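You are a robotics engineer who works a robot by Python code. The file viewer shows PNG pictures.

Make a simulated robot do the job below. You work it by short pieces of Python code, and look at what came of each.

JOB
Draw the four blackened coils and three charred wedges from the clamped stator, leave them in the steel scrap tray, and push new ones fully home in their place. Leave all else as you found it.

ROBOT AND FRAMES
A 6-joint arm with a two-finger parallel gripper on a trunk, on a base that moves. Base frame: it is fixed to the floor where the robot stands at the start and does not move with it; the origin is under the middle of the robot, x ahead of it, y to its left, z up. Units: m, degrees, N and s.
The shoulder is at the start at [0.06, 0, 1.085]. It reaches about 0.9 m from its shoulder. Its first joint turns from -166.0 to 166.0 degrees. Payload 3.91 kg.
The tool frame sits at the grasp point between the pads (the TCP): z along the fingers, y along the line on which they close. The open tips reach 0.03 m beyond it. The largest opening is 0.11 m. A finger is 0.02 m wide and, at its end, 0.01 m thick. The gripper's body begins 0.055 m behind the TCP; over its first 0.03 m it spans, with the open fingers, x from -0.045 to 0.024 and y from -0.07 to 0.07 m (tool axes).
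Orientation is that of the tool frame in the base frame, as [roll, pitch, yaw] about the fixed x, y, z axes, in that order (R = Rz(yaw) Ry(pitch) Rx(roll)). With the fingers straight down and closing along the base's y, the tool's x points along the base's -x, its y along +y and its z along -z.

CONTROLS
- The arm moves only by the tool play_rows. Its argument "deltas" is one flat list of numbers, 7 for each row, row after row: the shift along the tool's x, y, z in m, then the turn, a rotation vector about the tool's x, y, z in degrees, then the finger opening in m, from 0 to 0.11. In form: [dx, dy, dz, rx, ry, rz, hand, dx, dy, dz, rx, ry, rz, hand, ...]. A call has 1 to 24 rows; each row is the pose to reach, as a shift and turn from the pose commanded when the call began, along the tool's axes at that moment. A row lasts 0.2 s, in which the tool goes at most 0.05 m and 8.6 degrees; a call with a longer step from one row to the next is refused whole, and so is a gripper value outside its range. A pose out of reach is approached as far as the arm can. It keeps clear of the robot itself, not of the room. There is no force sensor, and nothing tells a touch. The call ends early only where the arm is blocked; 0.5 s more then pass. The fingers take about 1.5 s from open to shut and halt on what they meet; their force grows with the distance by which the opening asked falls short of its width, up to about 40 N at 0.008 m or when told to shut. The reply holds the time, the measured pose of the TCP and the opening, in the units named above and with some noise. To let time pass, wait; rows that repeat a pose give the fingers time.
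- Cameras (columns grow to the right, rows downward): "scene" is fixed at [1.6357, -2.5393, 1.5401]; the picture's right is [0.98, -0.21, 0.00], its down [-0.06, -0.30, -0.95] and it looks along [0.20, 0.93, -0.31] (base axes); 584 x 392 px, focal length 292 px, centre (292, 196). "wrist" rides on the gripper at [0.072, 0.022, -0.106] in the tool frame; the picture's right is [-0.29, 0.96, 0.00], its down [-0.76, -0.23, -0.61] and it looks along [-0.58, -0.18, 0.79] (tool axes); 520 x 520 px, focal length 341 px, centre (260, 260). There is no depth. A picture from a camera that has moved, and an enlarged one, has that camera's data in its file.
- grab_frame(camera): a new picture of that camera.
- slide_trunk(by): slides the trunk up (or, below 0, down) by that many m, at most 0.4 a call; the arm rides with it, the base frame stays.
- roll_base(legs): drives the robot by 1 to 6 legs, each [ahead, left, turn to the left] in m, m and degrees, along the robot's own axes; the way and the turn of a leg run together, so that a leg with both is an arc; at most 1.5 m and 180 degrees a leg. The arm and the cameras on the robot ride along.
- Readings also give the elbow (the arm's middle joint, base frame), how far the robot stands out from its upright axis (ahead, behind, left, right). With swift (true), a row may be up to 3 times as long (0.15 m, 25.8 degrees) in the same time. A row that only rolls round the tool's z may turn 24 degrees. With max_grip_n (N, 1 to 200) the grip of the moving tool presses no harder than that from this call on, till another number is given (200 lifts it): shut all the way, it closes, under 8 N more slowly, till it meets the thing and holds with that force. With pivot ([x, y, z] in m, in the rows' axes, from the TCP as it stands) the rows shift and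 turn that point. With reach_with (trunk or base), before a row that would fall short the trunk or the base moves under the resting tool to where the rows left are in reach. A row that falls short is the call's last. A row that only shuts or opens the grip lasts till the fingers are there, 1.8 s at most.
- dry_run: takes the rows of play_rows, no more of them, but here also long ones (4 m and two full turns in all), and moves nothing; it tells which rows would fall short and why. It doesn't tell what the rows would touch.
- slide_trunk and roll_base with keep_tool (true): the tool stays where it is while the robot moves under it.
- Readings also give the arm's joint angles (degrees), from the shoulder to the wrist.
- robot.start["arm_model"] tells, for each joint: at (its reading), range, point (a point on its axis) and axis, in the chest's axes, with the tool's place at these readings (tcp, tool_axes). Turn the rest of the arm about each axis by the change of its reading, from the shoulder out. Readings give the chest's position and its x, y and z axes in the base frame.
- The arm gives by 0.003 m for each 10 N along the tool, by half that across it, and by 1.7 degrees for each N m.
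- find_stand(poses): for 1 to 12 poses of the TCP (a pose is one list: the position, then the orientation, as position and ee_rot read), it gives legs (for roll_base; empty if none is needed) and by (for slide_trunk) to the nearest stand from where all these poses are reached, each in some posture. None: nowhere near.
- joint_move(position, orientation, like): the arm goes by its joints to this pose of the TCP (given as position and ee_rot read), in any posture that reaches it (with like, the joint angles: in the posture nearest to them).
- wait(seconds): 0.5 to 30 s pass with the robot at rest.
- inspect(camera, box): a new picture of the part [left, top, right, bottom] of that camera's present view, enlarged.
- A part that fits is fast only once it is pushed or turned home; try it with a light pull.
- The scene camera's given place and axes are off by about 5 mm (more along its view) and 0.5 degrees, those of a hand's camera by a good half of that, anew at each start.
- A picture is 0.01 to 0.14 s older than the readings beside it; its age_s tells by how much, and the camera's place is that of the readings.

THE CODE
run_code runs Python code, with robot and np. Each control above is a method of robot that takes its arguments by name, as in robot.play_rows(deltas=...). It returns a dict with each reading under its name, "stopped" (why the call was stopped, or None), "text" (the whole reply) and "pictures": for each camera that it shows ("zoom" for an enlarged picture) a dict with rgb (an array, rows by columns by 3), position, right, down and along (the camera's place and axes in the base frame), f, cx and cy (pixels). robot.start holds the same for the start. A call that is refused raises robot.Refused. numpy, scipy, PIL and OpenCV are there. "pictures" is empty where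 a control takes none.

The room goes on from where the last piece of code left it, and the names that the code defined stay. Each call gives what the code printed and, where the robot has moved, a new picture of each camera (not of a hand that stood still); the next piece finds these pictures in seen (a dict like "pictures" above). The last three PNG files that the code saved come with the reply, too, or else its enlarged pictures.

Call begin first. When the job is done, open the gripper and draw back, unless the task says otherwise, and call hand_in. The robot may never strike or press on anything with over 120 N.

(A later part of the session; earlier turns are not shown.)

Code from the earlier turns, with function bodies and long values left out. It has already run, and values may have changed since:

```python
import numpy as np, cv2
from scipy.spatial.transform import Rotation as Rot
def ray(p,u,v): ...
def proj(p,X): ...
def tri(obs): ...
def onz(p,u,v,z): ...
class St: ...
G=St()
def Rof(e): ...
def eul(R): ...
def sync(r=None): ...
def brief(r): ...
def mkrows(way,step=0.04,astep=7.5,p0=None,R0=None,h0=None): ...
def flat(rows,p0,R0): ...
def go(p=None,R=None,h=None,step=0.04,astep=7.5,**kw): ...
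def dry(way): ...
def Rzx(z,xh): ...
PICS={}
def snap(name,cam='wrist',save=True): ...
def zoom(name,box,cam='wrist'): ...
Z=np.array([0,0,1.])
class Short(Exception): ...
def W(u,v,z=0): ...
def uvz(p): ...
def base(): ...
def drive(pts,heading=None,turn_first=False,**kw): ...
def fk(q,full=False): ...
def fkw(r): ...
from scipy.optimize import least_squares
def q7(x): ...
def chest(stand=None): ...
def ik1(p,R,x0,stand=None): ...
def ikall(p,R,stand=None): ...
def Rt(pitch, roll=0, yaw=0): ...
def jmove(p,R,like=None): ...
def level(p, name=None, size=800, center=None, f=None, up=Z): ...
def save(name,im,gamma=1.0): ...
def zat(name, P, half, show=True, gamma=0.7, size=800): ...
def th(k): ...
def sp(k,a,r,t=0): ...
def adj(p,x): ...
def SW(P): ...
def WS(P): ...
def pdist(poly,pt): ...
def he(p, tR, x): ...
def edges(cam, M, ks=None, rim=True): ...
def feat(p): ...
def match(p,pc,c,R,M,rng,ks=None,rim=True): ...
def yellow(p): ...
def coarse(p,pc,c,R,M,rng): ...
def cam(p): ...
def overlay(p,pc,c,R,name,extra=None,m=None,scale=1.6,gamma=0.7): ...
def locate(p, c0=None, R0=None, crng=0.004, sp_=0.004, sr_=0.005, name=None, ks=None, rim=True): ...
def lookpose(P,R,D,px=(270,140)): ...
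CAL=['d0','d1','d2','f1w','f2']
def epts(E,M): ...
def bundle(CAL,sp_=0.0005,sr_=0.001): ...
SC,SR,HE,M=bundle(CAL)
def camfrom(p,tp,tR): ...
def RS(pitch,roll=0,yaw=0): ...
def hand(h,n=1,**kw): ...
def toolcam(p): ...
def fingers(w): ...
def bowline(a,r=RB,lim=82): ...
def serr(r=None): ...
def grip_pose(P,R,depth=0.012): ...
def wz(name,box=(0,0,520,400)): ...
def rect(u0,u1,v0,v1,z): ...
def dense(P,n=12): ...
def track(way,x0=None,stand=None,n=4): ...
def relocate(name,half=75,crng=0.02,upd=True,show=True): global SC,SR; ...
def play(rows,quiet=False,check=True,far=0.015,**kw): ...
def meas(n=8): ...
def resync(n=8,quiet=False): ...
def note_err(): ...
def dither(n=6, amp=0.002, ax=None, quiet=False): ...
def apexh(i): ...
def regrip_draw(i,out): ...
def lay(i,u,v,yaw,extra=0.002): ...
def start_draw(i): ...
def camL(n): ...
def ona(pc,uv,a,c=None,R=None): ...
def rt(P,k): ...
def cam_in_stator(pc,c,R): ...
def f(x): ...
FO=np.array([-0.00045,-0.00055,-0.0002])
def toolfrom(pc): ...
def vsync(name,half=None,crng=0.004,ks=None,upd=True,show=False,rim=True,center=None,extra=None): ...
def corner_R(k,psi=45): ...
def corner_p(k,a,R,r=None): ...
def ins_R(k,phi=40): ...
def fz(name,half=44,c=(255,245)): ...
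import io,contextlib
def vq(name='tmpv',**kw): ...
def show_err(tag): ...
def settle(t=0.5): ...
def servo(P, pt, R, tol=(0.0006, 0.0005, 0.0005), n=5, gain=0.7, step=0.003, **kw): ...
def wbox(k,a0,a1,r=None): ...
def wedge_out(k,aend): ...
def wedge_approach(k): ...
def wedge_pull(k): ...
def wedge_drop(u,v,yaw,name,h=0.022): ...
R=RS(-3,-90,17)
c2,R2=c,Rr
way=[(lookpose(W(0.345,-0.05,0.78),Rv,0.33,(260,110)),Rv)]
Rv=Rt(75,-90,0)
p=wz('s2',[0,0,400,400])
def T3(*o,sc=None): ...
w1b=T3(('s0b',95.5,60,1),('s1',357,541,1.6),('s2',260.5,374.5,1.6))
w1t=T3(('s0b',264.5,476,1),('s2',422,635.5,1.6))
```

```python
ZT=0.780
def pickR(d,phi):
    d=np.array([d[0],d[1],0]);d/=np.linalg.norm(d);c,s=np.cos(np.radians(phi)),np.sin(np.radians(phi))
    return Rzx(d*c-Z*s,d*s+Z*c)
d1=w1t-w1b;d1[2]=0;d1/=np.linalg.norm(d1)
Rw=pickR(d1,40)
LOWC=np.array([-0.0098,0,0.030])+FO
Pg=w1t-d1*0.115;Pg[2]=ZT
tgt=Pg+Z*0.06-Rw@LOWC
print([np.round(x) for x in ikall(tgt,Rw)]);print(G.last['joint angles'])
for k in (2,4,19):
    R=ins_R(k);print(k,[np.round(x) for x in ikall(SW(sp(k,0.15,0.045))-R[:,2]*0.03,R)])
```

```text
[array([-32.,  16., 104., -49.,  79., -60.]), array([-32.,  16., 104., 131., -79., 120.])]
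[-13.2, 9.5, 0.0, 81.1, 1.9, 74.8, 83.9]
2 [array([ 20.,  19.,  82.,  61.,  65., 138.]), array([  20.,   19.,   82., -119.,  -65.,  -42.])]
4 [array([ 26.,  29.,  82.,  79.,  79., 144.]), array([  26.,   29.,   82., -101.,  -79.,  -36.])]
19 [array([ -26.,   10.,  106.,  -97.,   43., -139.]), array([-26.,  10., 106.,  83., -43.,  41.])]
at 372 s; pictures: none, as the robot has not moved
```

```python
Rm=pickR(d1,85)
half=G.R@Rot.from_rotvec([0,0,-np.radians(90)]).as_matrix()
way=[(W(0.36,-0.13,0.98),half,0.02),(W(0.37,-0.14,0.98),Rm),(tgt+Z*0.06,Rw),(tgt,Rw)]
track(way);play(mkrows(way));settle()
p=wz('s3',[130,0,400,270]);
def wedgeline(b,t,z=None):
    d=(t-b);d[2]=0;d/=np.linalg.norm(d);n=np.cross(Z,d)*0.00365;b=b.copy();t=t.copy();b[2]=t[2]=ZT+0.0043
    return dense(np.array([b+n,t+n,t-n,b-n,b+n]),4)
overlay(p,cam(p),None,None,'s3o',[(wedgeline(w1b,w1t),(255,0,0))])
c=proj(cam(seen['wrist'] if False else wz('s3f',None)),w1t);print(c)
p=wz('s3t',[c[0]-44,max(c[1]-44,0),c[0]+44,max(c[1]-44,0)+88]);save('s3t',p['rgb'])
```

```text
[ 0.36 -0.13  0.98] [-15.   3.  86.   2.  76.  -5.] 0.0
   [ 0.37 -0.14  0.98] [-20.   9.  78.  -4.  93. -91.] 0.0
   [ 0.3935 -0.0705  0.927 ] [-31.  11.  98. -48.  86. -69.] 0.0
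   [ 0.3935 -0.0705  0.867 ] [-32.  16. 104. -49.  79. -60.] 0.0
t 379.6 pos [0.98, 0.3278, 0.8677] rot [179.7, -50.0, 116.1] w 0.02 J [-32.7, 16.1, 0.0, 104.1, -49.0, 79.5, -59.5] stop None
  err mm [0.6731 1.6328 0.693 ] deg [ 0.0045 -0.1928  0.0233]
[254.2657  97.6408]
at 380 s; pictures: scene, wrist, s3o.png, s3t.png
```

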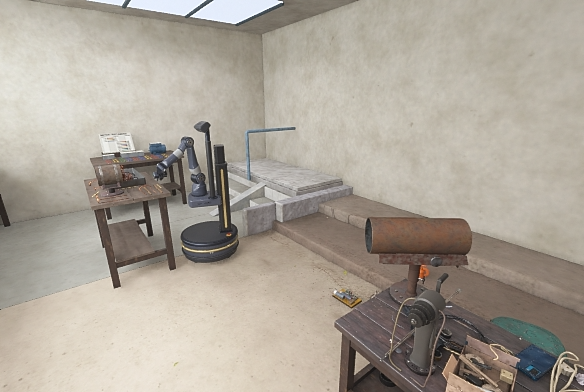

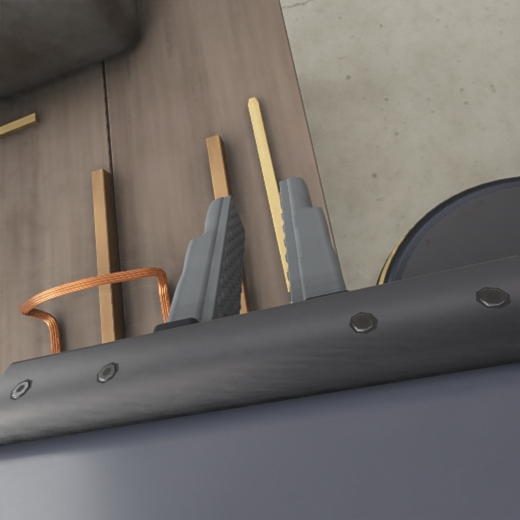

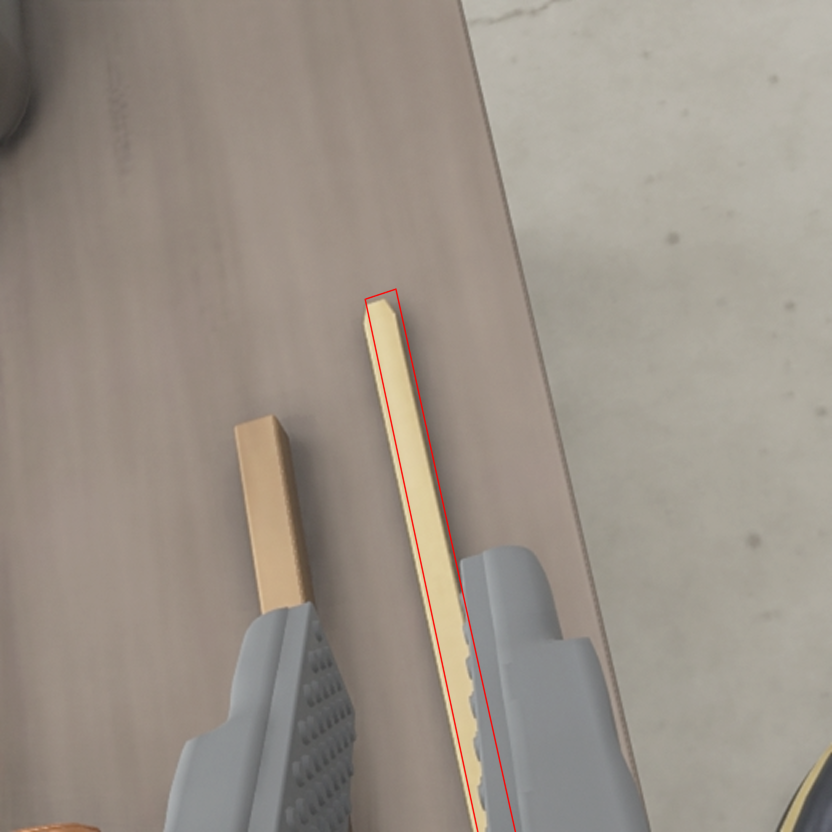

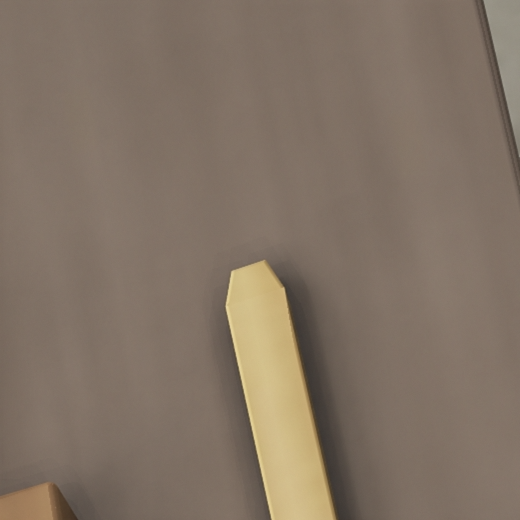

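```python
w1t=T3(('s0b',264.5,476,1),('s2',422,635.5,1.6),('s3t',248.5,265.5,1))
sh=T3(('s0b',261.5,463.5,1),('s3t',256.5,296,1))
def descend(Pg,R,pt,z0=0.012,zend=-0.0025,dz=0.002):
    go(Pg+Z*z0-R@pt,R,step=0.012,quiet=True);dither(4,ax=Z)
    for z in np.arange(z0-0.004,zend-1e-6,-dz):
        go(Pg+Z*z-R@pt,R,quiet=True);r=G.last
        print(' z cmd %.1f  read %.1f'%(z*1000,((np.array(r['position'])+Rof(r['ee_rot'])@pt)[2]-Pg[2])*1000))
d1=w1t-w1b;d1[2]=0;d1/=np.linalg.norm(d1);Rw=pickR(d1,40)
Pg=w1t-d1*0.115;Pg[2]=ZT
descend(Pg,Rw,LOWC,zend=-0.004)
p=wz('s4',[140,0,420,280]);save('s4',p['rgb'])
```

```text
[0.3897 0.059  0.7846] [0.71 0.31 0.7 ]
   [0.3899 0.0501 0.7905] [0.02 0.02]
 trim [0.2444 1.5005 0.668 ] [-0.0435 -0.2265  0.1925] sd [0.6837 0.5262 0.8348]
 z cmd 8.0  read 7.7
 z cmd 6.0  read 5.0
 z cmd 4.0  read 4.6
 z cmd 2.0  read 1.3
 z cmd 0.0  read 0.4
 z cmd -2.0  read 0.2
 z cmd -4.0  read 0.2
at 387 s; pictures: scene, wrist, s4.png
```

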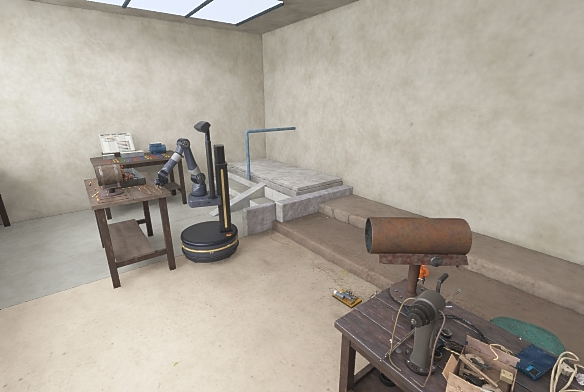

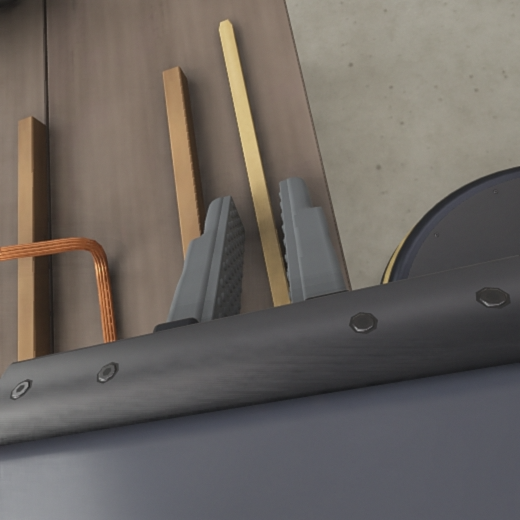

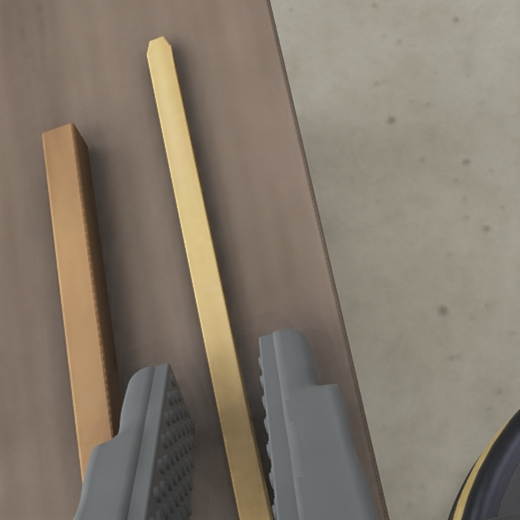

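```python
ZT=0.7802;Pg[2]=ZT
go(Pg-Z*0.0003-Rw@LOWC,Rw,quiet=True)
hand(0.0,2,max_grip_n=40);settle()
def tipzoom(name,c=(230,44)):
    p=wz(name,[c[0]-44,max(0,c[1]-44),c[0]+44,max(0,c[1]-44)+88]);return p
pa=tipzoom('s5a');pa2=wz('s5a2',[140,0,420,280])
go(G.p+Z*0.012,step=0.003,quiet=True);go(G.p+Z*0.09,step=0.02);settle()
pb=tipzoom('s5b')
save('cmp',np.hstack([pa['rgb'],pb['rgb'],pa2['rgb']]))
```

```text
t 389.0 pos [0.9791, 0.3249, 0.8078] rot [179.9, -50.2, 116.0] w 0.006 J [-33.4, 23.2, 0.0, 108.3, -51.2, 72.7, -50.1] stop None
  err mm [-1.2983  1.1355  0.893 ] deg [ 0.2015 -0.0593 -0.1412]
t 392.1 pos [0.9819, 0.3238, 0.9106] rot [179.8, -50.2, 116.0] w 0.006 J [-33.5, 12.3, 0.0, 100.4, -48.3, 84.9, -64.7] stop None
  err mm [ 0.788  -1.0318  1.693 ] deg [ 0.2031 -0.1234 -0.2179]
at 393 s; pictures: scene, wrist, cmp.png
```

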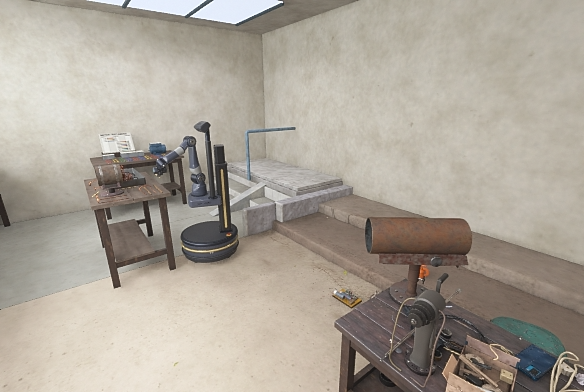

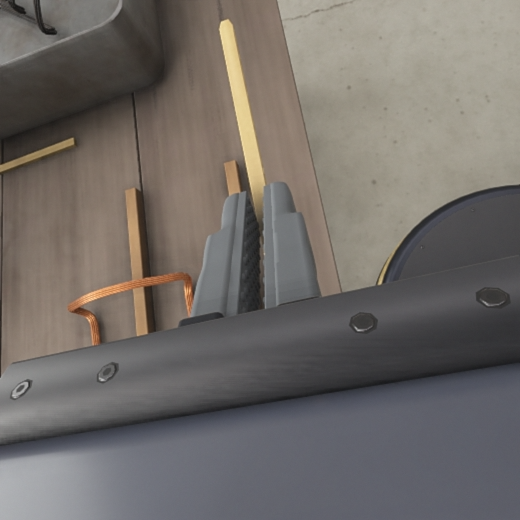

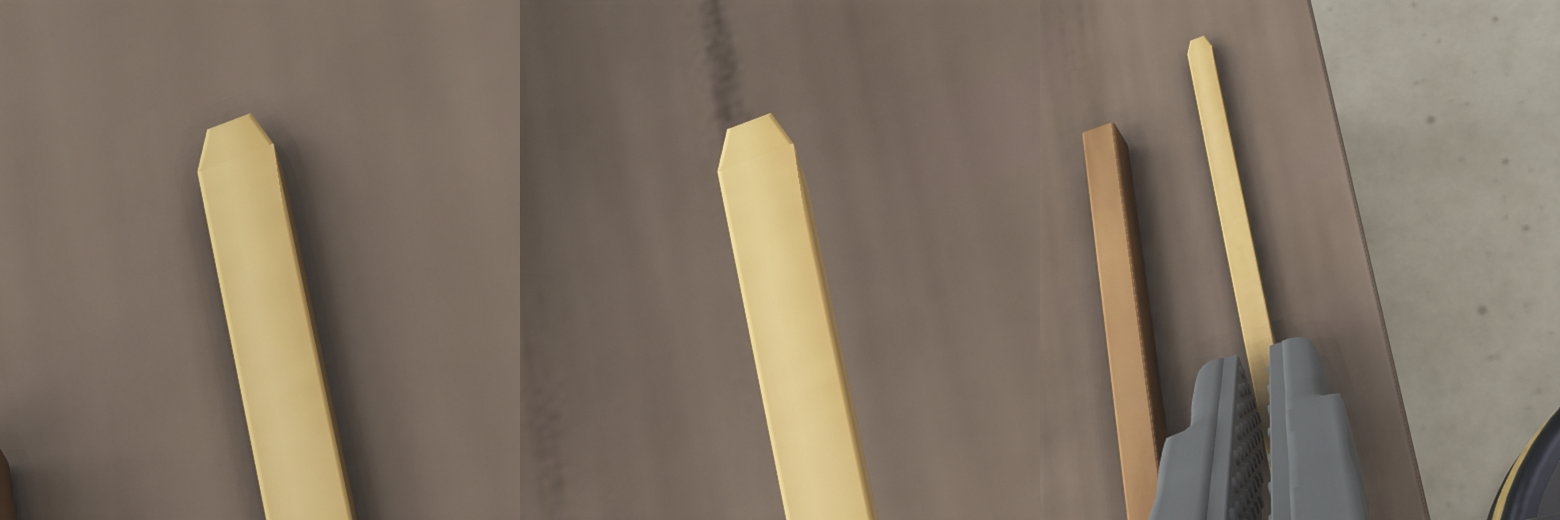

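```python
def wedge_inhand(p,shL,shR,tipL,tipR,phi):
    tc=toolcam(p);c,s=np.cos(np.radians(phi)),np.sin(np.radians(phi));n=np.array([c,0,-s]);d=np.array([s,0,c])
    def hit(uv,h):
        o,r=ray(tc,*uv);return o+r*((LOWC+n*h-o)@n)/(r@n)
    A,Bp=hit(shL,0.0043),hit(shR,0.0043);C,D=hit(tipL,0.0034),hit(tipR,0.0034)
    print('shoulder w',np.linalg.norm(A-Bp)*1000,'mid',((A+Bp)/2-LOWC)@np.stack([d,[0,1,0],n],1)*1000,'tip w',np.linalg.norm(C-D)*1000,((C+D)/2-LOWC)@np.stack([d,[0,1,0],n],1)*1000)
    tip=(C+D)/2-n*(0.0034-0.00215);g=LOWC+n*0.00215;ax=(tip-g)/np.linalg.norm(tip-g)
    Rwt=np.stack([ax,np.cross(n,ax),n],1)  # wedge axes in tool: along, side, up
    return tip,Rwt
wtip,Rwt=wedge_inhand(pb,(198,172),(274.5,144.5),(207.5,129),(250.5,113),39.85);print(wtip,Rwt)
```

```text
shoulder w 7.241742336720447 mid [111.1297  -0.0601   4.3   ] tip w 4.127580327504393 [116.3678  -0.1549   3.4   ]
[ 0.066  -0.0007  0.1178] [[ 0.6408 -0.0009  0.7677]
 [-0.0013 -1.      0.    ]
 [ 0.7677 -0.001  -0.6408]]
at 393 s; pictures: none, as the robot has not moved
```

```python
def slotR(k,Rwt):
    ea=SR[:,0];er=SR@sp(k,0,1);return np.stack([-ea,np.cross(er,-ea),er],1)@Rwt.T
def orth(R): u,_,v=np.linalg.svd(R);return u@v
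Rwt=orth(Rwt);RW=0.0447
k=19;Ri=slotR(k,Rwt)
def tipP(k,a,r=None,t=0): return SW(sp(k,a,r or RW,t))
way=[(G.p+Z*0.12,G.R),(tipP(k,0.13)+Z*0.05-Ri@wtip,Ri),(tipP(k,0.10)-Ri@wtip,Ri),(tipP(k,0.045)-Ri@wtip,Ri)]
track(way+[(tipP(k,-0.076)-Ri@wtip,Ri)]);play(mkrows(way));settle()
vsync('n19a',crng=0.005,show=True)
```

```text
[ 0.3935 -0.0722  1.0289] [-31.   7.  85. -49.  97. -82.] 0.0
   [ 0.3498 -0.0739  1.026 ] [ -29.   -9.  113.  -84.   46. -155.] 0.0
   [ 0.3198 -0.0739  0.9762] [ -28.    1.  115.  -95.   45. -139.] 0.0
   [ 0.2648 -0.0738  0.9764] [ -27.    9.  107.  -96.   44. -139.] 0.0
   [ 0.1438 -0.0738  0.977 ] [ -25.   26.   85.  -92.   41. -146.] 0.0
t 397.4 pos [0.865, 0.2679, 0.9799] rot [104.4, -17.2, -107.6] w 0.006 J [-28.8, 8.9, 0.0, 107.1, -95.4, 45.8, -139.5] stop None
  err mm [-0.1207 -1.484   3.4827] deg [ 0.1654  0.0646 -0.217 ]
 loc n 73 med px 0.14 d mm [-2.6462  0.0699  0.2193] deg [ 0.1639 -0.2948 -0.2062]
 vsync tip err mm [ 2.099  -2.211   2.7121] deg [0.0834 0.351  0.1308]
at 398 s; pictures: scene, wrist, n19ao.png
```

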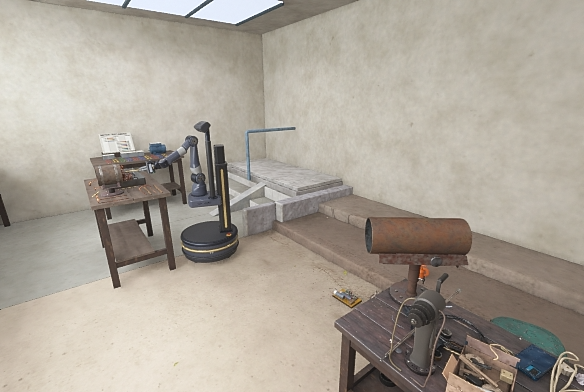

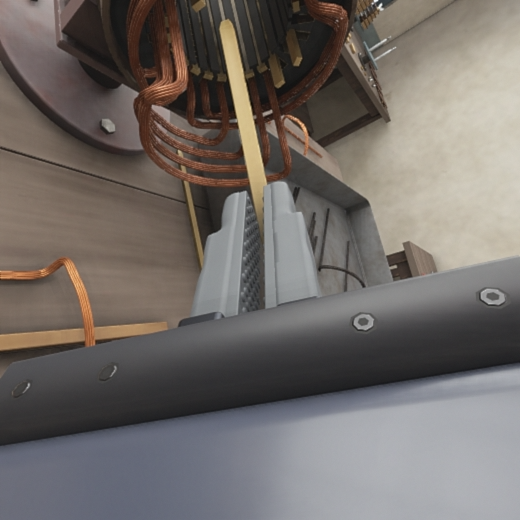

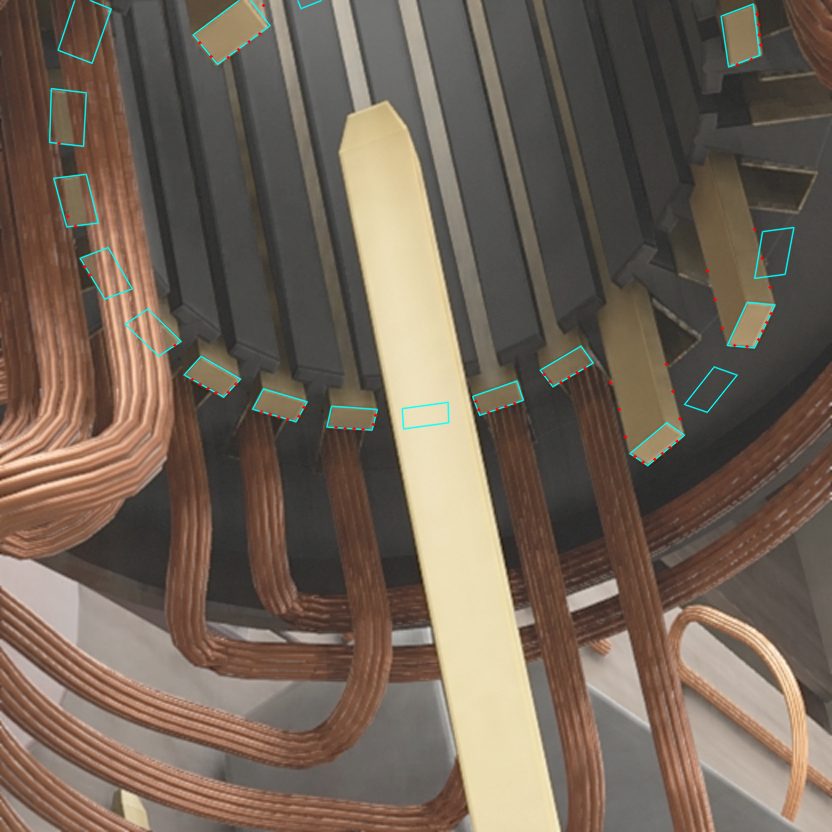

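```python
def lin(n):
    p=PICS[n]
    with contextlib.redirect_stdout(io.StringIO()): c,R,(E,q,nn)=locate(p,crng=0.005,sp_=0.01,sr_=0.01)
    pc=cam(p);P=epts(E,M)
    def f(x): return ((proj(pc,c+x[:3]+P@(Rot.from_rotvec(x[3:]).as_matrix()@R).T)-q)*nn).sum(1)
    r0=f(np.zeros(6));J=np.stack([(f(np.eye(6)[i]*1e-5)-r0)/1e-5 for i in range(6)],1);w=1/np.sqrt(1+(r0/0.5)**2)
    J=J*w[:,None]/0.7;Cv=np.linalg.inv(J.T@J)
    return dict(c=c,R=R,C=Cv,cp=pc['position'],tR=p['tcp'][1],n=n)
groups=[CAL,['i0','k0','k1'],['w4a','w4b','w4c','w4d','w4e','w2a','w2e','w19a','w19e','k2','n19a']]
LN=[[lin(n) for n in g] for g in groups]
def sk(v): return np.array([[0,-v[2],v[1]],[v[2],0,-v[0]],[-v[1],v[0],0]])
def f(x,show=False):
    res=[]
    for gi,g in enumerate(LN):
        for L in g:
            s_=1+x[0];d=L['c']-L['cp'];w=L['tR']@x[4:7]
            c=L['cp']+L['tR']@x[1:4]+s_*d+np.cross(w,d)
            e=np.r_[c-SC-x[7+6*gi:10+6*gi],Rot.from_matrix(L['R']@SR.T).as_rotvec()+w-x[10+6*gi:13+6*gi]]
            A=np.eye(6);A[:3,3:]=-sk(d);Cv=L['C']+A@np.diag([0.0005**2]*3+[0.0012**2]*3)@A.T
            res+=list(np.linalg.solve(np.linalg.cholesky(Cv),e))
            if show: print(L['n'],round(np.linalg.norm(d),3),np.round(e[:3]@SR*1000,1),np.round(np.degrees(e[3:]@SR),2),'sd',np.round(np.sqrt(np.diag(SR.T@L['C'][:3,:3]@SR))*1000,2))
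    return np.r_[res,x[1:4]/0.003,x[4:7]/0.005]
s=least_squares(f,np.zeros(25),x_scale=0.001);f(s.x,True);sd=np.sqrt(np.diag(np.linalg.inv(s.jac.T@s.jac)))
print('scale %',s.x[0]*100,sd[0]*100,'he',s.x[1:7]*1000,sd[1:7]*1000);print(s.x[7:].reshape(3,6)*1000,np.sqrt(np.mean(s.fun**2)))
```

```text
d0 0.298 [-0.8  0.3  0.6] [-0.   0.3  0. ] sd [0.17 0.03 0.04]
d1 0.314 [-0.6 -0.1 -0.5] [ 0.01 -0.18  0.07] sd [0.21 0.09 0.07]
d2 0.31 [ 0.3  0.  -1. ] [-0.15  0.   -0.04] sd [0.28 0.16 0.1 ]
f1w 0.284 [1.  0.3 1.1] [ 0.19  0.21 -0.31] sd [0.13 0.06 0.04]
f2 0.27 [-1.2  0.2  0.3] [0.   0.13 0.01] sd [0.11 0.02 0.02]
g0 0.29 [ 0.5 -0.2  0.2] [-0.12  0.27  0.14] sd [0.11 0.04 0.04]
g1 0.289 [ 0.  -0.8 -0. ] [ 0.07 -0.21 -0.1 ] sd [0.12 0.04 0.03]
g2 0.289 [ 0.   0.9 -0.4] [ 0.01 -0.26 -0.  ] sd [0.13 0.03 0.03]
g4 0.289 [-1.  -0.7  0.6] [-0.04 -0.1  -0.08] sd [0.14 0.09 0.04]
g5 0.29 [ 0.4 -0.7 -0.1] [-0.03 -0.1   0.14] sd [0.12 0.02 0.06]
g6 0.29 [0.9 0.5 0.1] [-0.04 -0.17 -0.  ] sd [0.13 0.04 0.07]
g7 0.29 [ 0.7  0.3 -0.3] [ 0.02 -0.12  0.02] sd [0.12 0.05 0.04]
g8 0.289 [ 0.5  0.5 -0.6] [0.   0.18 0.09] sd [0.12 0.02 0.05]
g9 0.29 [-0.2 -0.4  0.5] [ 0.03  0.05 -0.03] sd [0.11 0.03 0.03]
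i0 0.287 [ 0.6 -0.5 -0.3] [-0.03 -0.09 -0.05] sd [0.18 0.08 0.15]
k0 0.27 [ 0.1 -0.1  0.8] [-0.01 -0.02  0.01] sd [0.11 0.04 0.04]
k1 0.244 [-0.5  0.6 -0.6] [0.03 0.06 0.01] sd [0.1  0.03 0.02]
w4a 0.208 [ 1.  -0.3  0.5] [-0.17  0.09  0.25] sd [0.13 0.04 0.05]
w4b 0.187 [-0.5 -0.1 -0.5] [-0.1  -0.02  0.14] sd [0.11 0.04 0.05]
w4c 0.184 [ 0.2  0.3 -1. ] [-0.04  0.01  0.07] sd [0.1  0.03 0.05]
w4d 0.175 [ 0.4 -0.9 -0.5] [ 0.03  0.2  -0.05] sd [0.1  0.03 0.05]
w4e 0.214 [0.4 0.2 0.6] [-0.02  0.13  0.09] sd [0.1  0.03 0.03]
w2a 0.205 [ 0.5 -0.4 -0.5] [-0.04  0.14 -0.05] sd [0.11 0.03 0.05]
w2e 0.214 [1.8 1.2 1. ] [ 0.    0.09 -0.04] sd [0.09 0.03 0.03]
w19a 0.218 [-0.7  0.3 -0.1] [ 0.01 -0.2  -0.16] sd [0.13 0.04 0.05]
w19e 0.222 [-0.9 -0.9  1. ] [ 0.14 -0.1  -0.21] sd [0.14 0.03 0.06]
k2 0.243 [-0.1  0.7 -0.2] [-0.02 -0.13  0.11] sd [0.11 0.03 0.02]
n19a 0.291 [-2.4  0.4 -0.3] [ 0.13 -0.26 -0.22] sd [0.2  0.18 0.1 ]
scale % 0.0973933689338962 0.23835273432068535 he [-0.3797  0.185  -0.0092  1.2721  1.0827 -1.188 ] [0.2339 0.1432 0.5541 0.4074 0.3521 0.9685]
[[-0.2741 -0.2008 -0.0848  1.4986  0.3855  0.4747]
 [-0.5006  0.6566 -0.0394  1.6342 -3.7998  2.5936]
 [-0.333  -0.3499  0.2462  1.4635 -1.5015  1.7881]] 1.374603554795764
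at 398 s; pictures: none, as the robot has not moved
```

```python
servo(tipP(k,0.028),wtip,Ri,tol=(0.0015,0.0008,0.0008),step=0.005,crng=0.003)
servo(tipP(k,0.014),wtip,Ri,tol=(0.0015,0.0006,0.0006),step=0.004)
vsync('n19b',crng=0.002,show=True,upd=False)
servo(tipP(k,0.002),wtip,Ri,tol=(0.0012,0.0005,0.0005),step=0.003)
vsync('n19c',crng=0.002,show=True,upd=False)
```

```text
servo err [-0.37  0.26 -1.86] [-0.29 -0.02  0.28]
  servo err [ 0.19  0.65 -0.56] [0.17 0.28 0.13]
  servo err [-0.72  1.7  -0.43] [-0.32  0.02  0.23]
  servo err [-0.15  0.46 -0.41] [-0.32 -0.02  0.24]
 loc n 104 med px 0.25 d mm [-1.2193 -0.8628 -1.3072] deg [ 0.2244 -0.3529 -0.335 ]
 vsync tip err mm [-0.1255  0.9358 -0.3247] deg [-0.3265 -0.0252  0.2398]
  servo err [ 0.93 -0.54 -0.15] [0.2  0.25 0.19]
  servo err [ 0.08 -0.85 -0.02] [0.21 0.24 0.21]
  servo err [-0.61  0.46  0.42] [-0.24  0.1   0.21]
 loc n 109 med px 0.29 d mm [-0.7428  0.0483 -0.6306] deg [ 0.082  -0.4984 -0.344 ]
 vsync tip err mm [-0.6141  0.9274  0.2507] deg [-0.2558  0.1016  0.2146]
at 408 s; pictures: scene, wrist, n19bo.png, n19co.png
```

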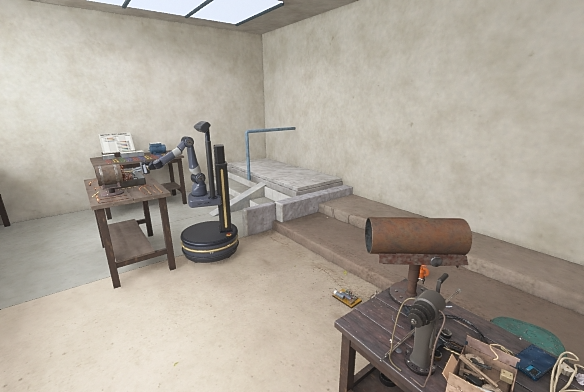

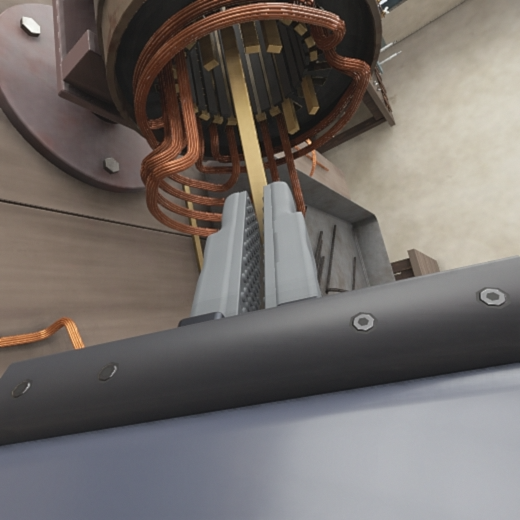

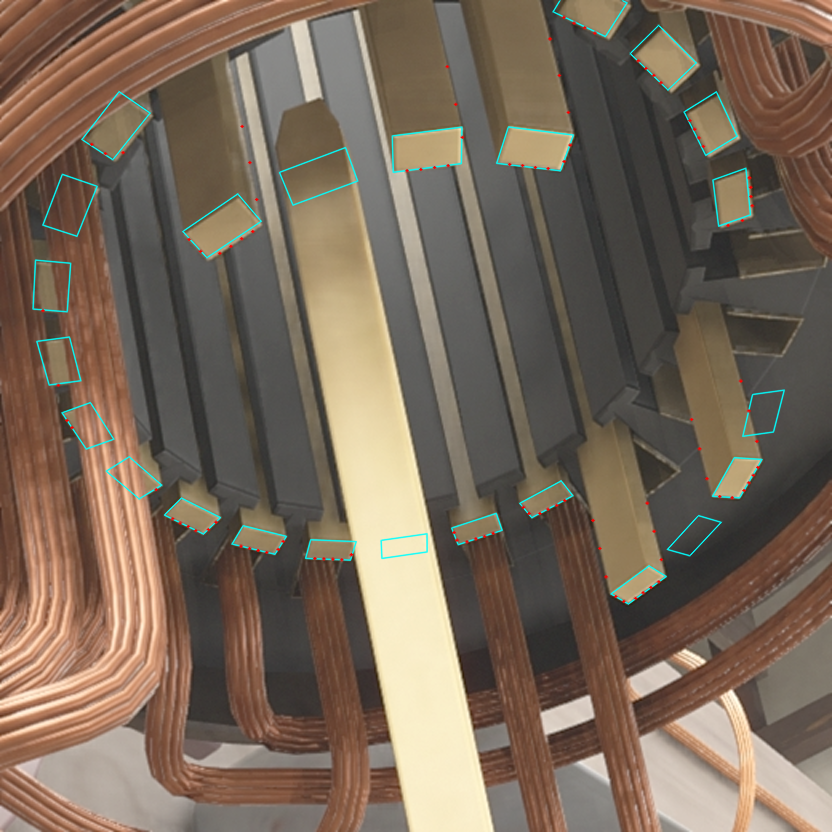

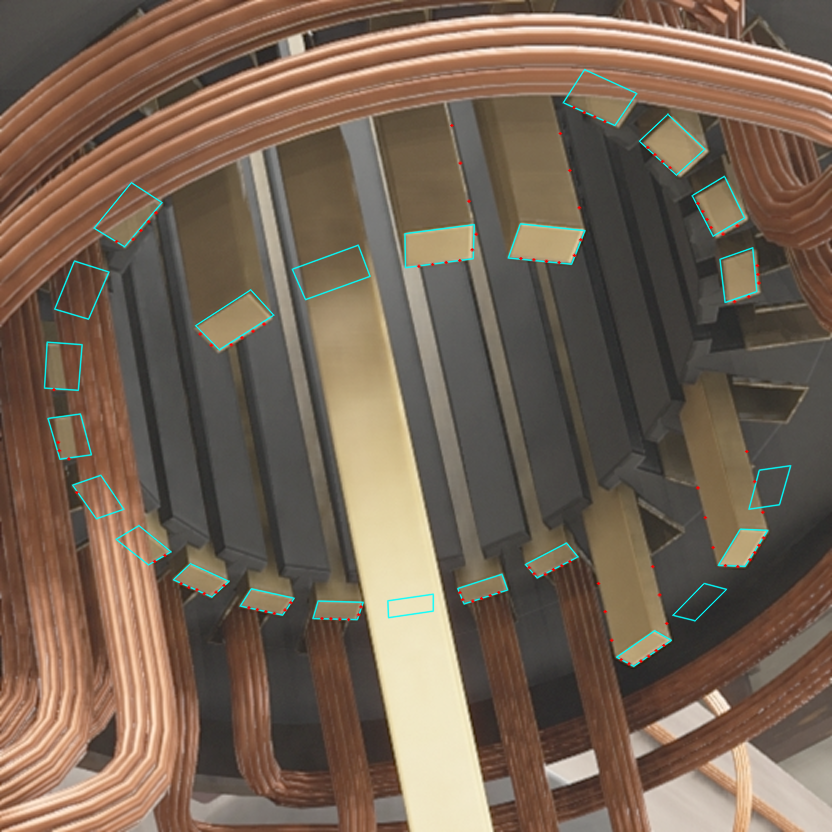

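```python
def feed(Pfun,pt,R,alist,lag=0.0035,**kw):
    for a in alist:
        go(Pfun(a)-R@pt,R,step=0.002,quiet=True);settle();tp,tR=vq(**kw);e=(tp+tR@pt-Pfun(a))@SR
        print('  a %.1f err'%(a*1000),np.round(e*1000,2),np.round(np.degrees(Rot.from_matrix(tR@R.T).as_rotvec())@SR,2),'w',G.last['width'])
        if e[0]>lag: print('LAG');return False
    return True
ok=feed(lambda a:tipP(k,a),wtip,Ri,[0,-0.002,-0.004,-0.006,-0.008,-0.011,-0.014,-0.018])
vsync('n19d',crng=0.002,show=True,upd=False)
```

```text
a 0.0 err [-0.14  0.35  0.23] [0.17 0.24 0.18] w 0.006
  a -2.0 err [ 1.03  1.22 -0.7 ] [ 0.17  0.14 -0.02] w 0.006
  a -4.0 err [ 3.03  1.72 -0.82] [ 0.17  0.13 -0.22] w 0.006
  a -6.0 err [ 4.45  3.22 -0.92] [-0.35 -0.14 -0.45] w 0.006
LAG
 loc n 105 med px 0.30 d mm [-1.0516 -0.7597 -0.2284] deg [ 0.1732 -0.4685 -0.3486]
 vsync tip err mm [ 4.4182  2.3711 -0.6166] deg [-0.3495 -0.14   -0.4418]
at 411 s; pictures: scene, wrist, n19do.png
```

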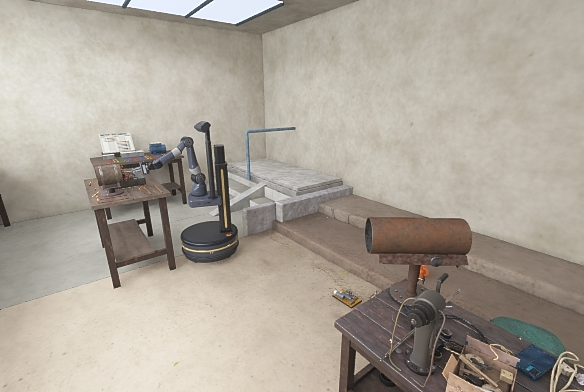

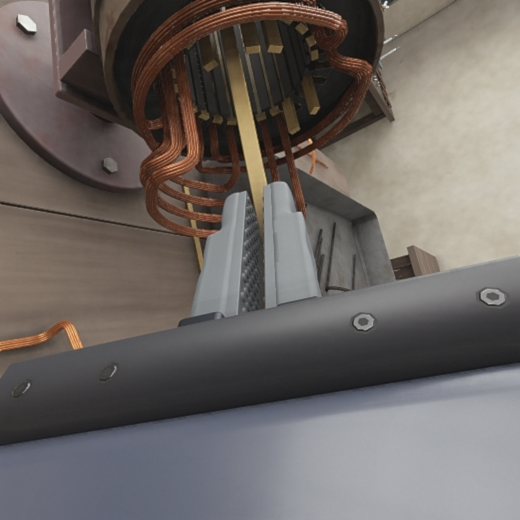

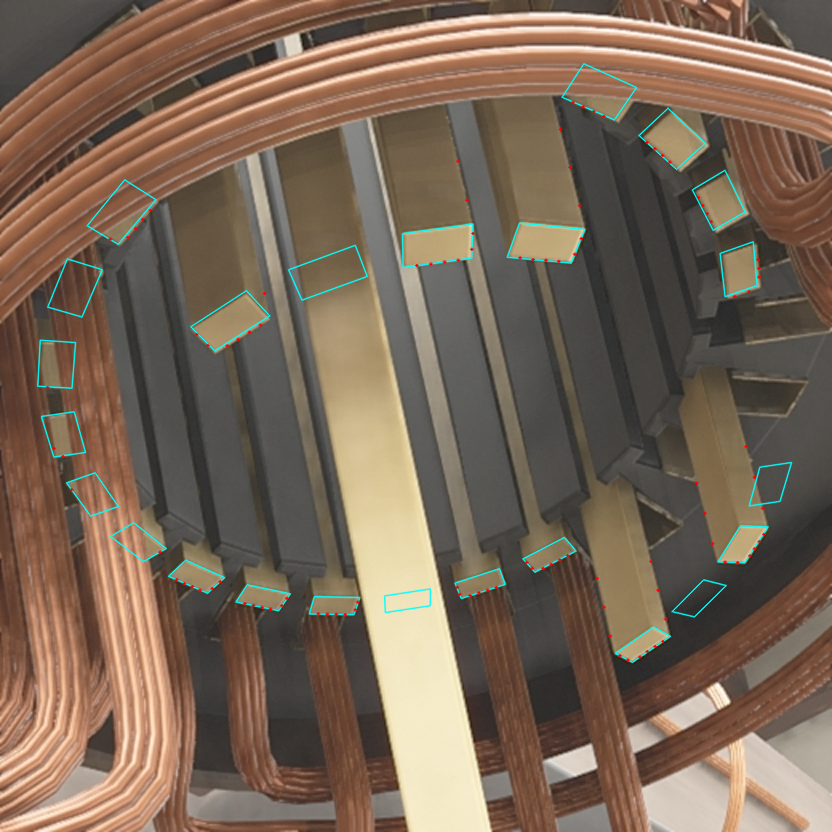

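```python
go(tipP(k,0.002)-Ri@wtip,Ri,step=0.002,quiet=True);go(tipP(k,0.035)-Ri@wtip,Ri,step=0.006,quiet=True);settle()
pc_=tipzoom('s5c');save('cmp',np.hstack([pb['rgb'],pc_['rgb']]))
```

```text
at 414 s; pictures: scene, wrist, cmp.png
```

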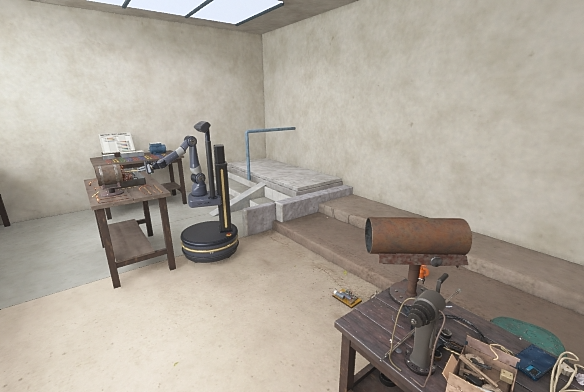

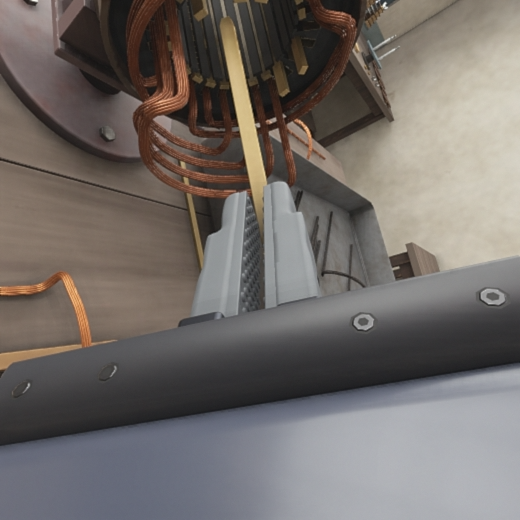

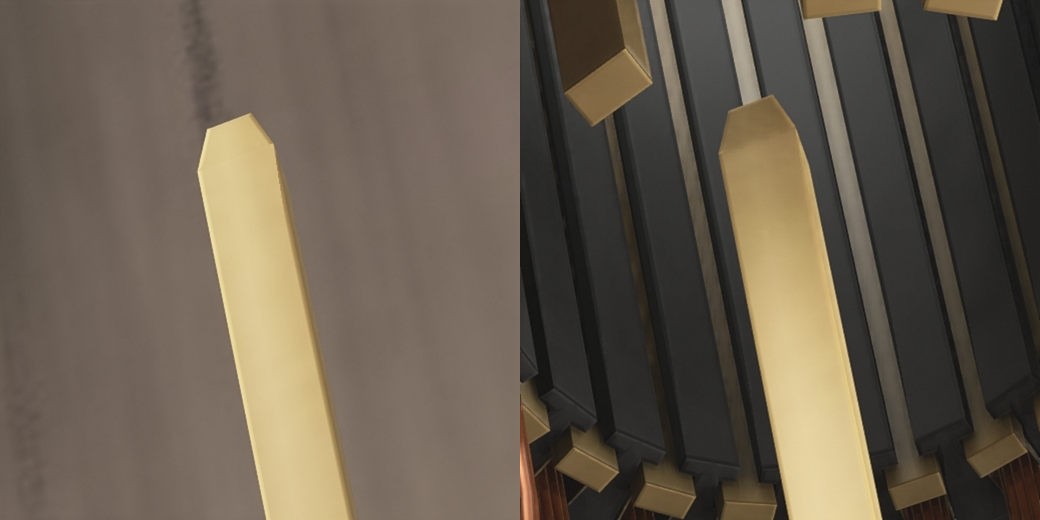

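```python
def wedge_refit(p,pts,wtip,Rwt,ref):
    # ref=(picture, pts) at which (wtip,Rwt) held; model points from that picture, then turn about the grip
    g=LOWC+Rwt[:,2]*0.00215;n=Rwt[:,2];tc0=toolcam(ref[0]);X=[]
    for uv,h in zip(ref[1],(0.00215,0.00215,0.00125,0.00125)):
        o,r=ray(tc0,*uv);X.append(o+r*((wtip+n*h-o)@n)/(r@n))
    X=np.array(X)
    def T(x): return Rot.from_rotvec(Rwt[:,1]*x[0]+n*x[1]).as_matrix()
    s=least_squares(lambda x:np.r_[(proj(toolcam(p),g+(X-g)@T(x).T+Rwt[:,0]*x[2])-np.array(pts)).ravel(),x[2]/0.0003],[0,0,0],x_scale=0.001)
    A=T(s.x);t=g+A@(wtip-g)+Rwt[:,0]*s.x[2];print('turn deg',np.degrees(s.x[:2]),'slip',s.x[2]*1000,'tip shift',(t-wtip)@Rwt*1000,np.round(s.fun,1))
    return t,A@Rwt
ref=(pb,[(198,172),(274.5,144.5),(207.5,129),(250.5,113)]);wtip0,Rwt0=wtip,Rwt
wedge_refit(PICS['n19a'],np.array([(340,152),(408,129),(348.5,115),(387.5,101)])/1.6,wtip0,Rwt0,ref)
wtip,Rwt=wedge_refit(pc_,[(199.5,152.5),(277,126),(208.5,110),(252,94.5)],wtip0,Rwt0,ref)
```

```text
turn deg [ 0.0075 -0.023 ] slip 0.01766591563128231 tip shift [ 0.0177 -0.0466 -0.0152] [ 0.1  0.7  0.2 -0.2  0.1 -0.1 -0.3 -0.3  0.1]
turn deg [-0.8193 -0.3616] slip 0.0776730822734835 tip shift [ 0.0635 -0.7344  1.6638] [-0.3  1.2 -0.5  0.2  0.4 -0.4  0.3 -0.9  0.3]
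at 414 s; pictures: none, as the robot has not moved
```

```python
Ri=slotR(k,Rwt);RW=0.0454
servo(tipP(k,0.028),wtip,Ri,tol=(0.0015,0.0008,0.0008),step=0.005,crng=0.003,rim=False)
servo(tipP(k,0.012),wtip,Ri,tol=(0.0015,0.0006,0.0006),step=0.004,rim=False)
servo(tipP(k,0.002),wtip,Ri,tol=(0.0012,0.0004,0.0004),step=0.003,rim=False)
ok=feed(lambda a:tipP(k,a),wtip,Ri,[0,-0.002,-0.004,-0.006,-0.008,-0.011,-0.014,-0.018],lag=0.0025,rim=False)
vsync('n19d',crng=0.002,show=True,upd=False,rim=False)
```

```text
servo err [-0.68  0.56 -0.2 ] [0.33 0.28 0.27]
  servo err [-0.71  0.92 -0.4 ] [-0.15  0.03  0.34]
  servo err [-0.65  0.9  -0.33] [-0.17  0.03  0.35]
  servo err [-0.08  0.06  0.43] [-0.16  0.02  0.36]
  servo err [-0.31 -0.34  0.42] [-0.17  0.05  0.32]
  servo err [ 0.16 -0.3  -0.47] [-0.19  0.03  0.33]
  servo err [-0.05  0.18  0.78] [-0.03  0.11  0.26]
  servo err [ 0.25  0.52 -0.09] [-0.15  0.05  0.33]
  servo err [ 0.29  0.47 -0.05] [-0.14  0.05  0.34]
  servo err [ 0.04 -0.25 -0.02] [-0.16  0.04  0.32]
  a 0.0 err [-0.36 -0.34 -0.04] [-0.17  0.03  0.34] w 0.006
  a -2.0 err [-0.1   0.07  0.09] [-0.18  0.03  0.31] w 0.006
  a -4.0 err [ 0.43 -0.13 -0.67] [-0.17  0.04  0.29] w 0.006
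  a -6.0 err [-0.27  0.39 -0.1 ] [-0.17  0.07  0.34] w 0.006
  a -8.0 err [-0.09 -0.24 -0.32] [-0.13  0.21  0.16] w 0.006
  a -11.0 err [-0.29  0.01 -0.46] [-0.2   0.06  0.29] w 0.006
  a -14.0 err [-0.08 -0.44 -0.23] [-0.2   0.06  0.25] w 0.006
  a -18.0 err [-0.18 -0.81  0.26] [-0.2   0.08  0.16] w 0.006
 loc n 95 med px 0.24 d mm [ 0.6916  0.915  -0.803 ] deg [ 0.3083 -0.5208 -0.2433]
 vsync tip err mm [-0.1775 -0.4851  0.1147] deg [-0.1972  0.083   0.1606]
at 434 s; pictures: scene, wrist, n19do.png
```

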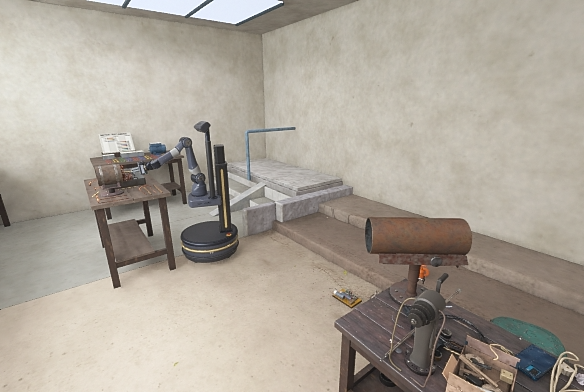

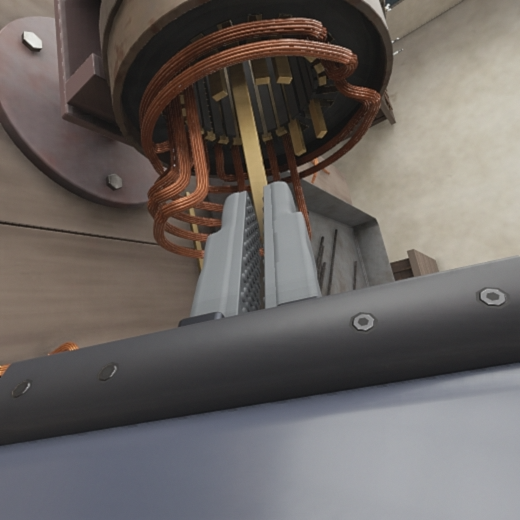

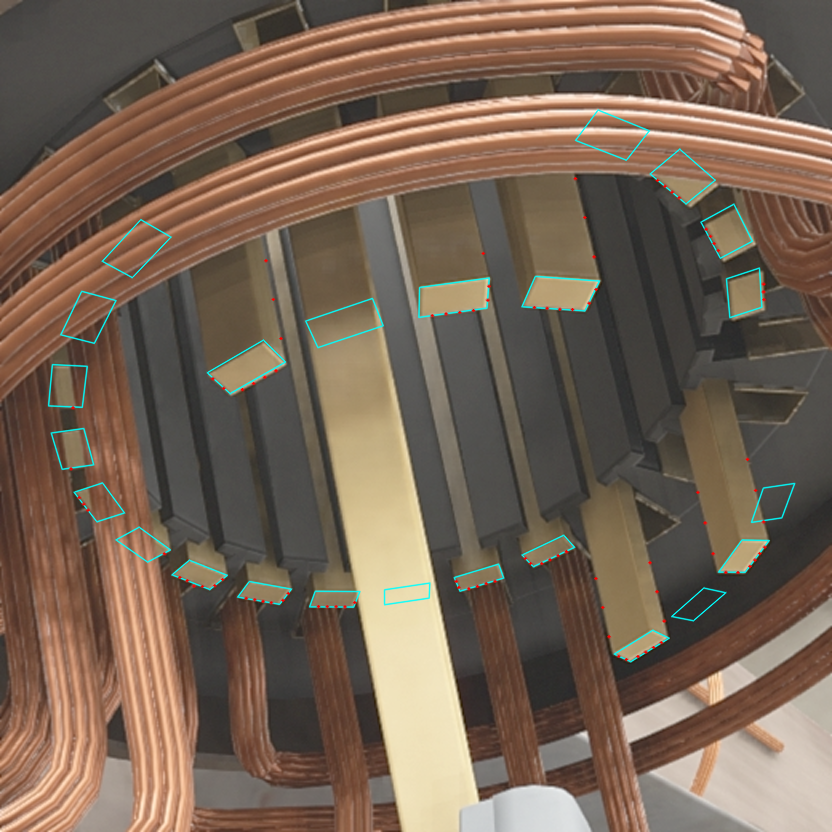

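```python
ok=feed(lambda a:tipP(k,a,0.045),wtip,Ri,[-0.026,-0.036,-0.048,-0.06,-0.073],lag=0.003,rim=False)
if ok:
    hand(0.014,2,quiet=True)
    go(G.p-Ri[:,2]*0.03,step=0.008,quiet=True);settle()
    vsync('n19e',crng=0.003,show=True,upd=False,rim=False)
```

```text
a -26.0 err [-0.11 -0.49 -0.24] [-0.18  0.14  0.2 ] w 0.006
  a -36.0 err [-0.75 -0.59 -0.19] [-0.19  0.13  0.19] w 0.006
  a -48.0 err [-0.29 -0.52 -0.05] [-0.17  0.21  0.15] w 0.006
  a -60.0 err [-0.12 -0.93  0.48] [-0.2   0.25  0.22] w 0.006
  a -73.0 err [ 0.57 -0.3   0.54] [-0.12  0.34  0.03] w 0.006
 loc n 78 med px 0.28 d mm [-0.2754  0.802  -1.6206] deg [ 0.2702 -0.6219 -0.0793]
 vsync tip err mm [ 0.3297 -1.0001 -0.607 ] deg [-0.0184  0.3889  0.0603]
at 447 s; pictures: scene, wrist, n19eo.png
```

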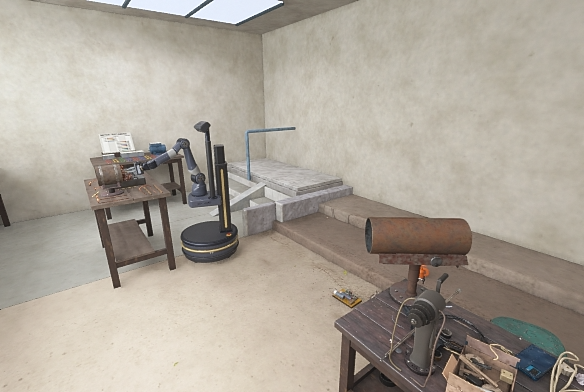

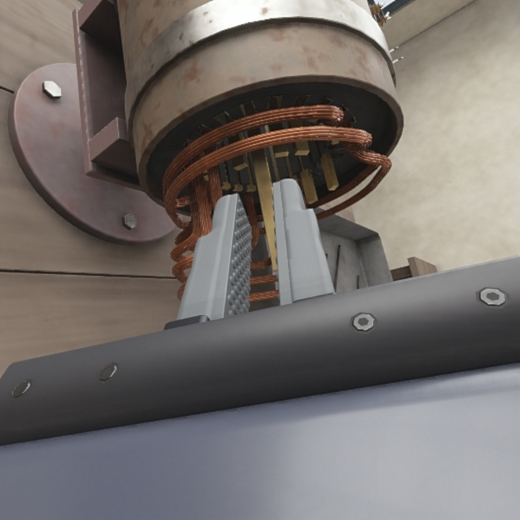

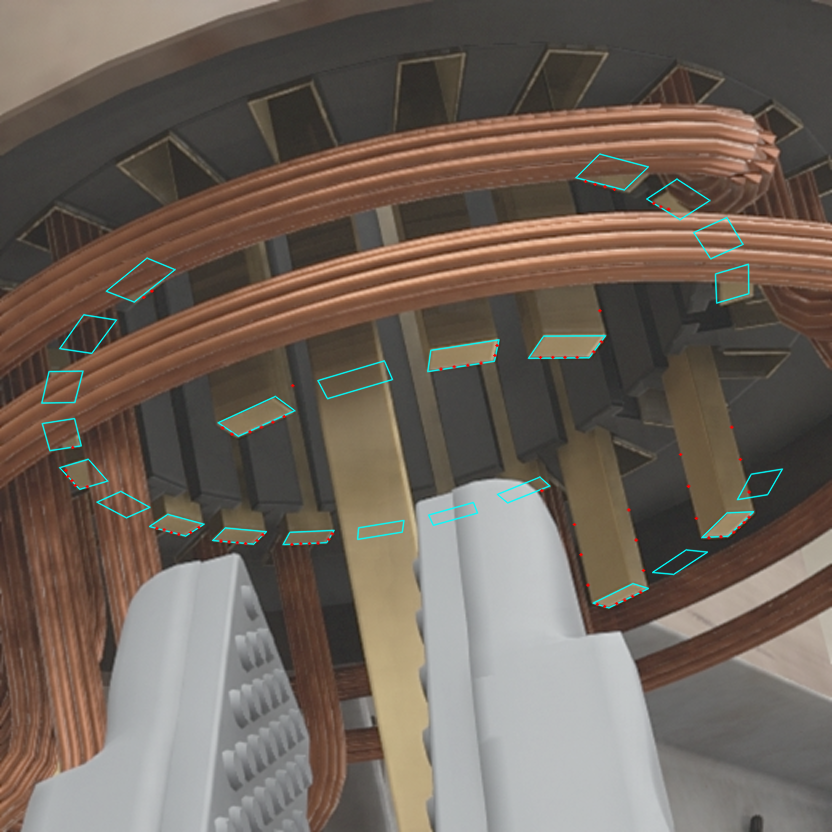

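```python
Rk=corner_R(19)
way=[(G.p+SR[:,0]*0.08+Z*0.03,Ri),(W(0.29,-0.04,1.04),RS(50,180),0.0),(corner_p(19,0.13,Rk,0.045)+Z*0.01,Rk),(corner_p(19,0.10,Rk,0.045),Rk)]
track(way);play(mkrows(way));settle()
vsync('n19f',crng=0.005,show=True,extra=lambda c,R:[(c+P@R.T,(255,0,0)) for P in wbox(19,0,0.084,0.045)])
```

```text
[ 0.2493 -0.0923  1.0144] [ -30.    9.   99.  -86.   47. -151.] 0.0
   [ 0.29 -0.04  1.04] [   0.    5.   81. -164.  -58. -172.] 0.553
   [ 0.2455 -0.0466  0.9896] [  -3.   10.   85. -164.  -45. -172.] 0.398
   [ 0.2155 -0.0466  0.9798] [  -4.   15.   81. -164.  -44. -172.] 0.386
Traceback (most recent call last):
  File "code82", line 4, in <module>
    track(way);play(mkrows(way));settle()
               ~~~~^^^^^^^^^^^^^
  File "code36", line 11, in play
    if not t.startswith('every row is in reach'): raise Short(t)
                                                  ^^^^^^^^^^^^^^
Short: would fall short: row 7, 8, 9, 10, 11, 12, 13, 14, 15, 16, 17, 18, 19, 20, 21, 22, 23, 24 (row 7: joint 6 at its end (1 is at the shoulder); short by 0.003 m and 4.0 degrees; another posture of the arm reaches the last pose; with reach_with the robot looks for a place from which the rows are in reach)
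at 447 s; pictures: scene, wrist
```

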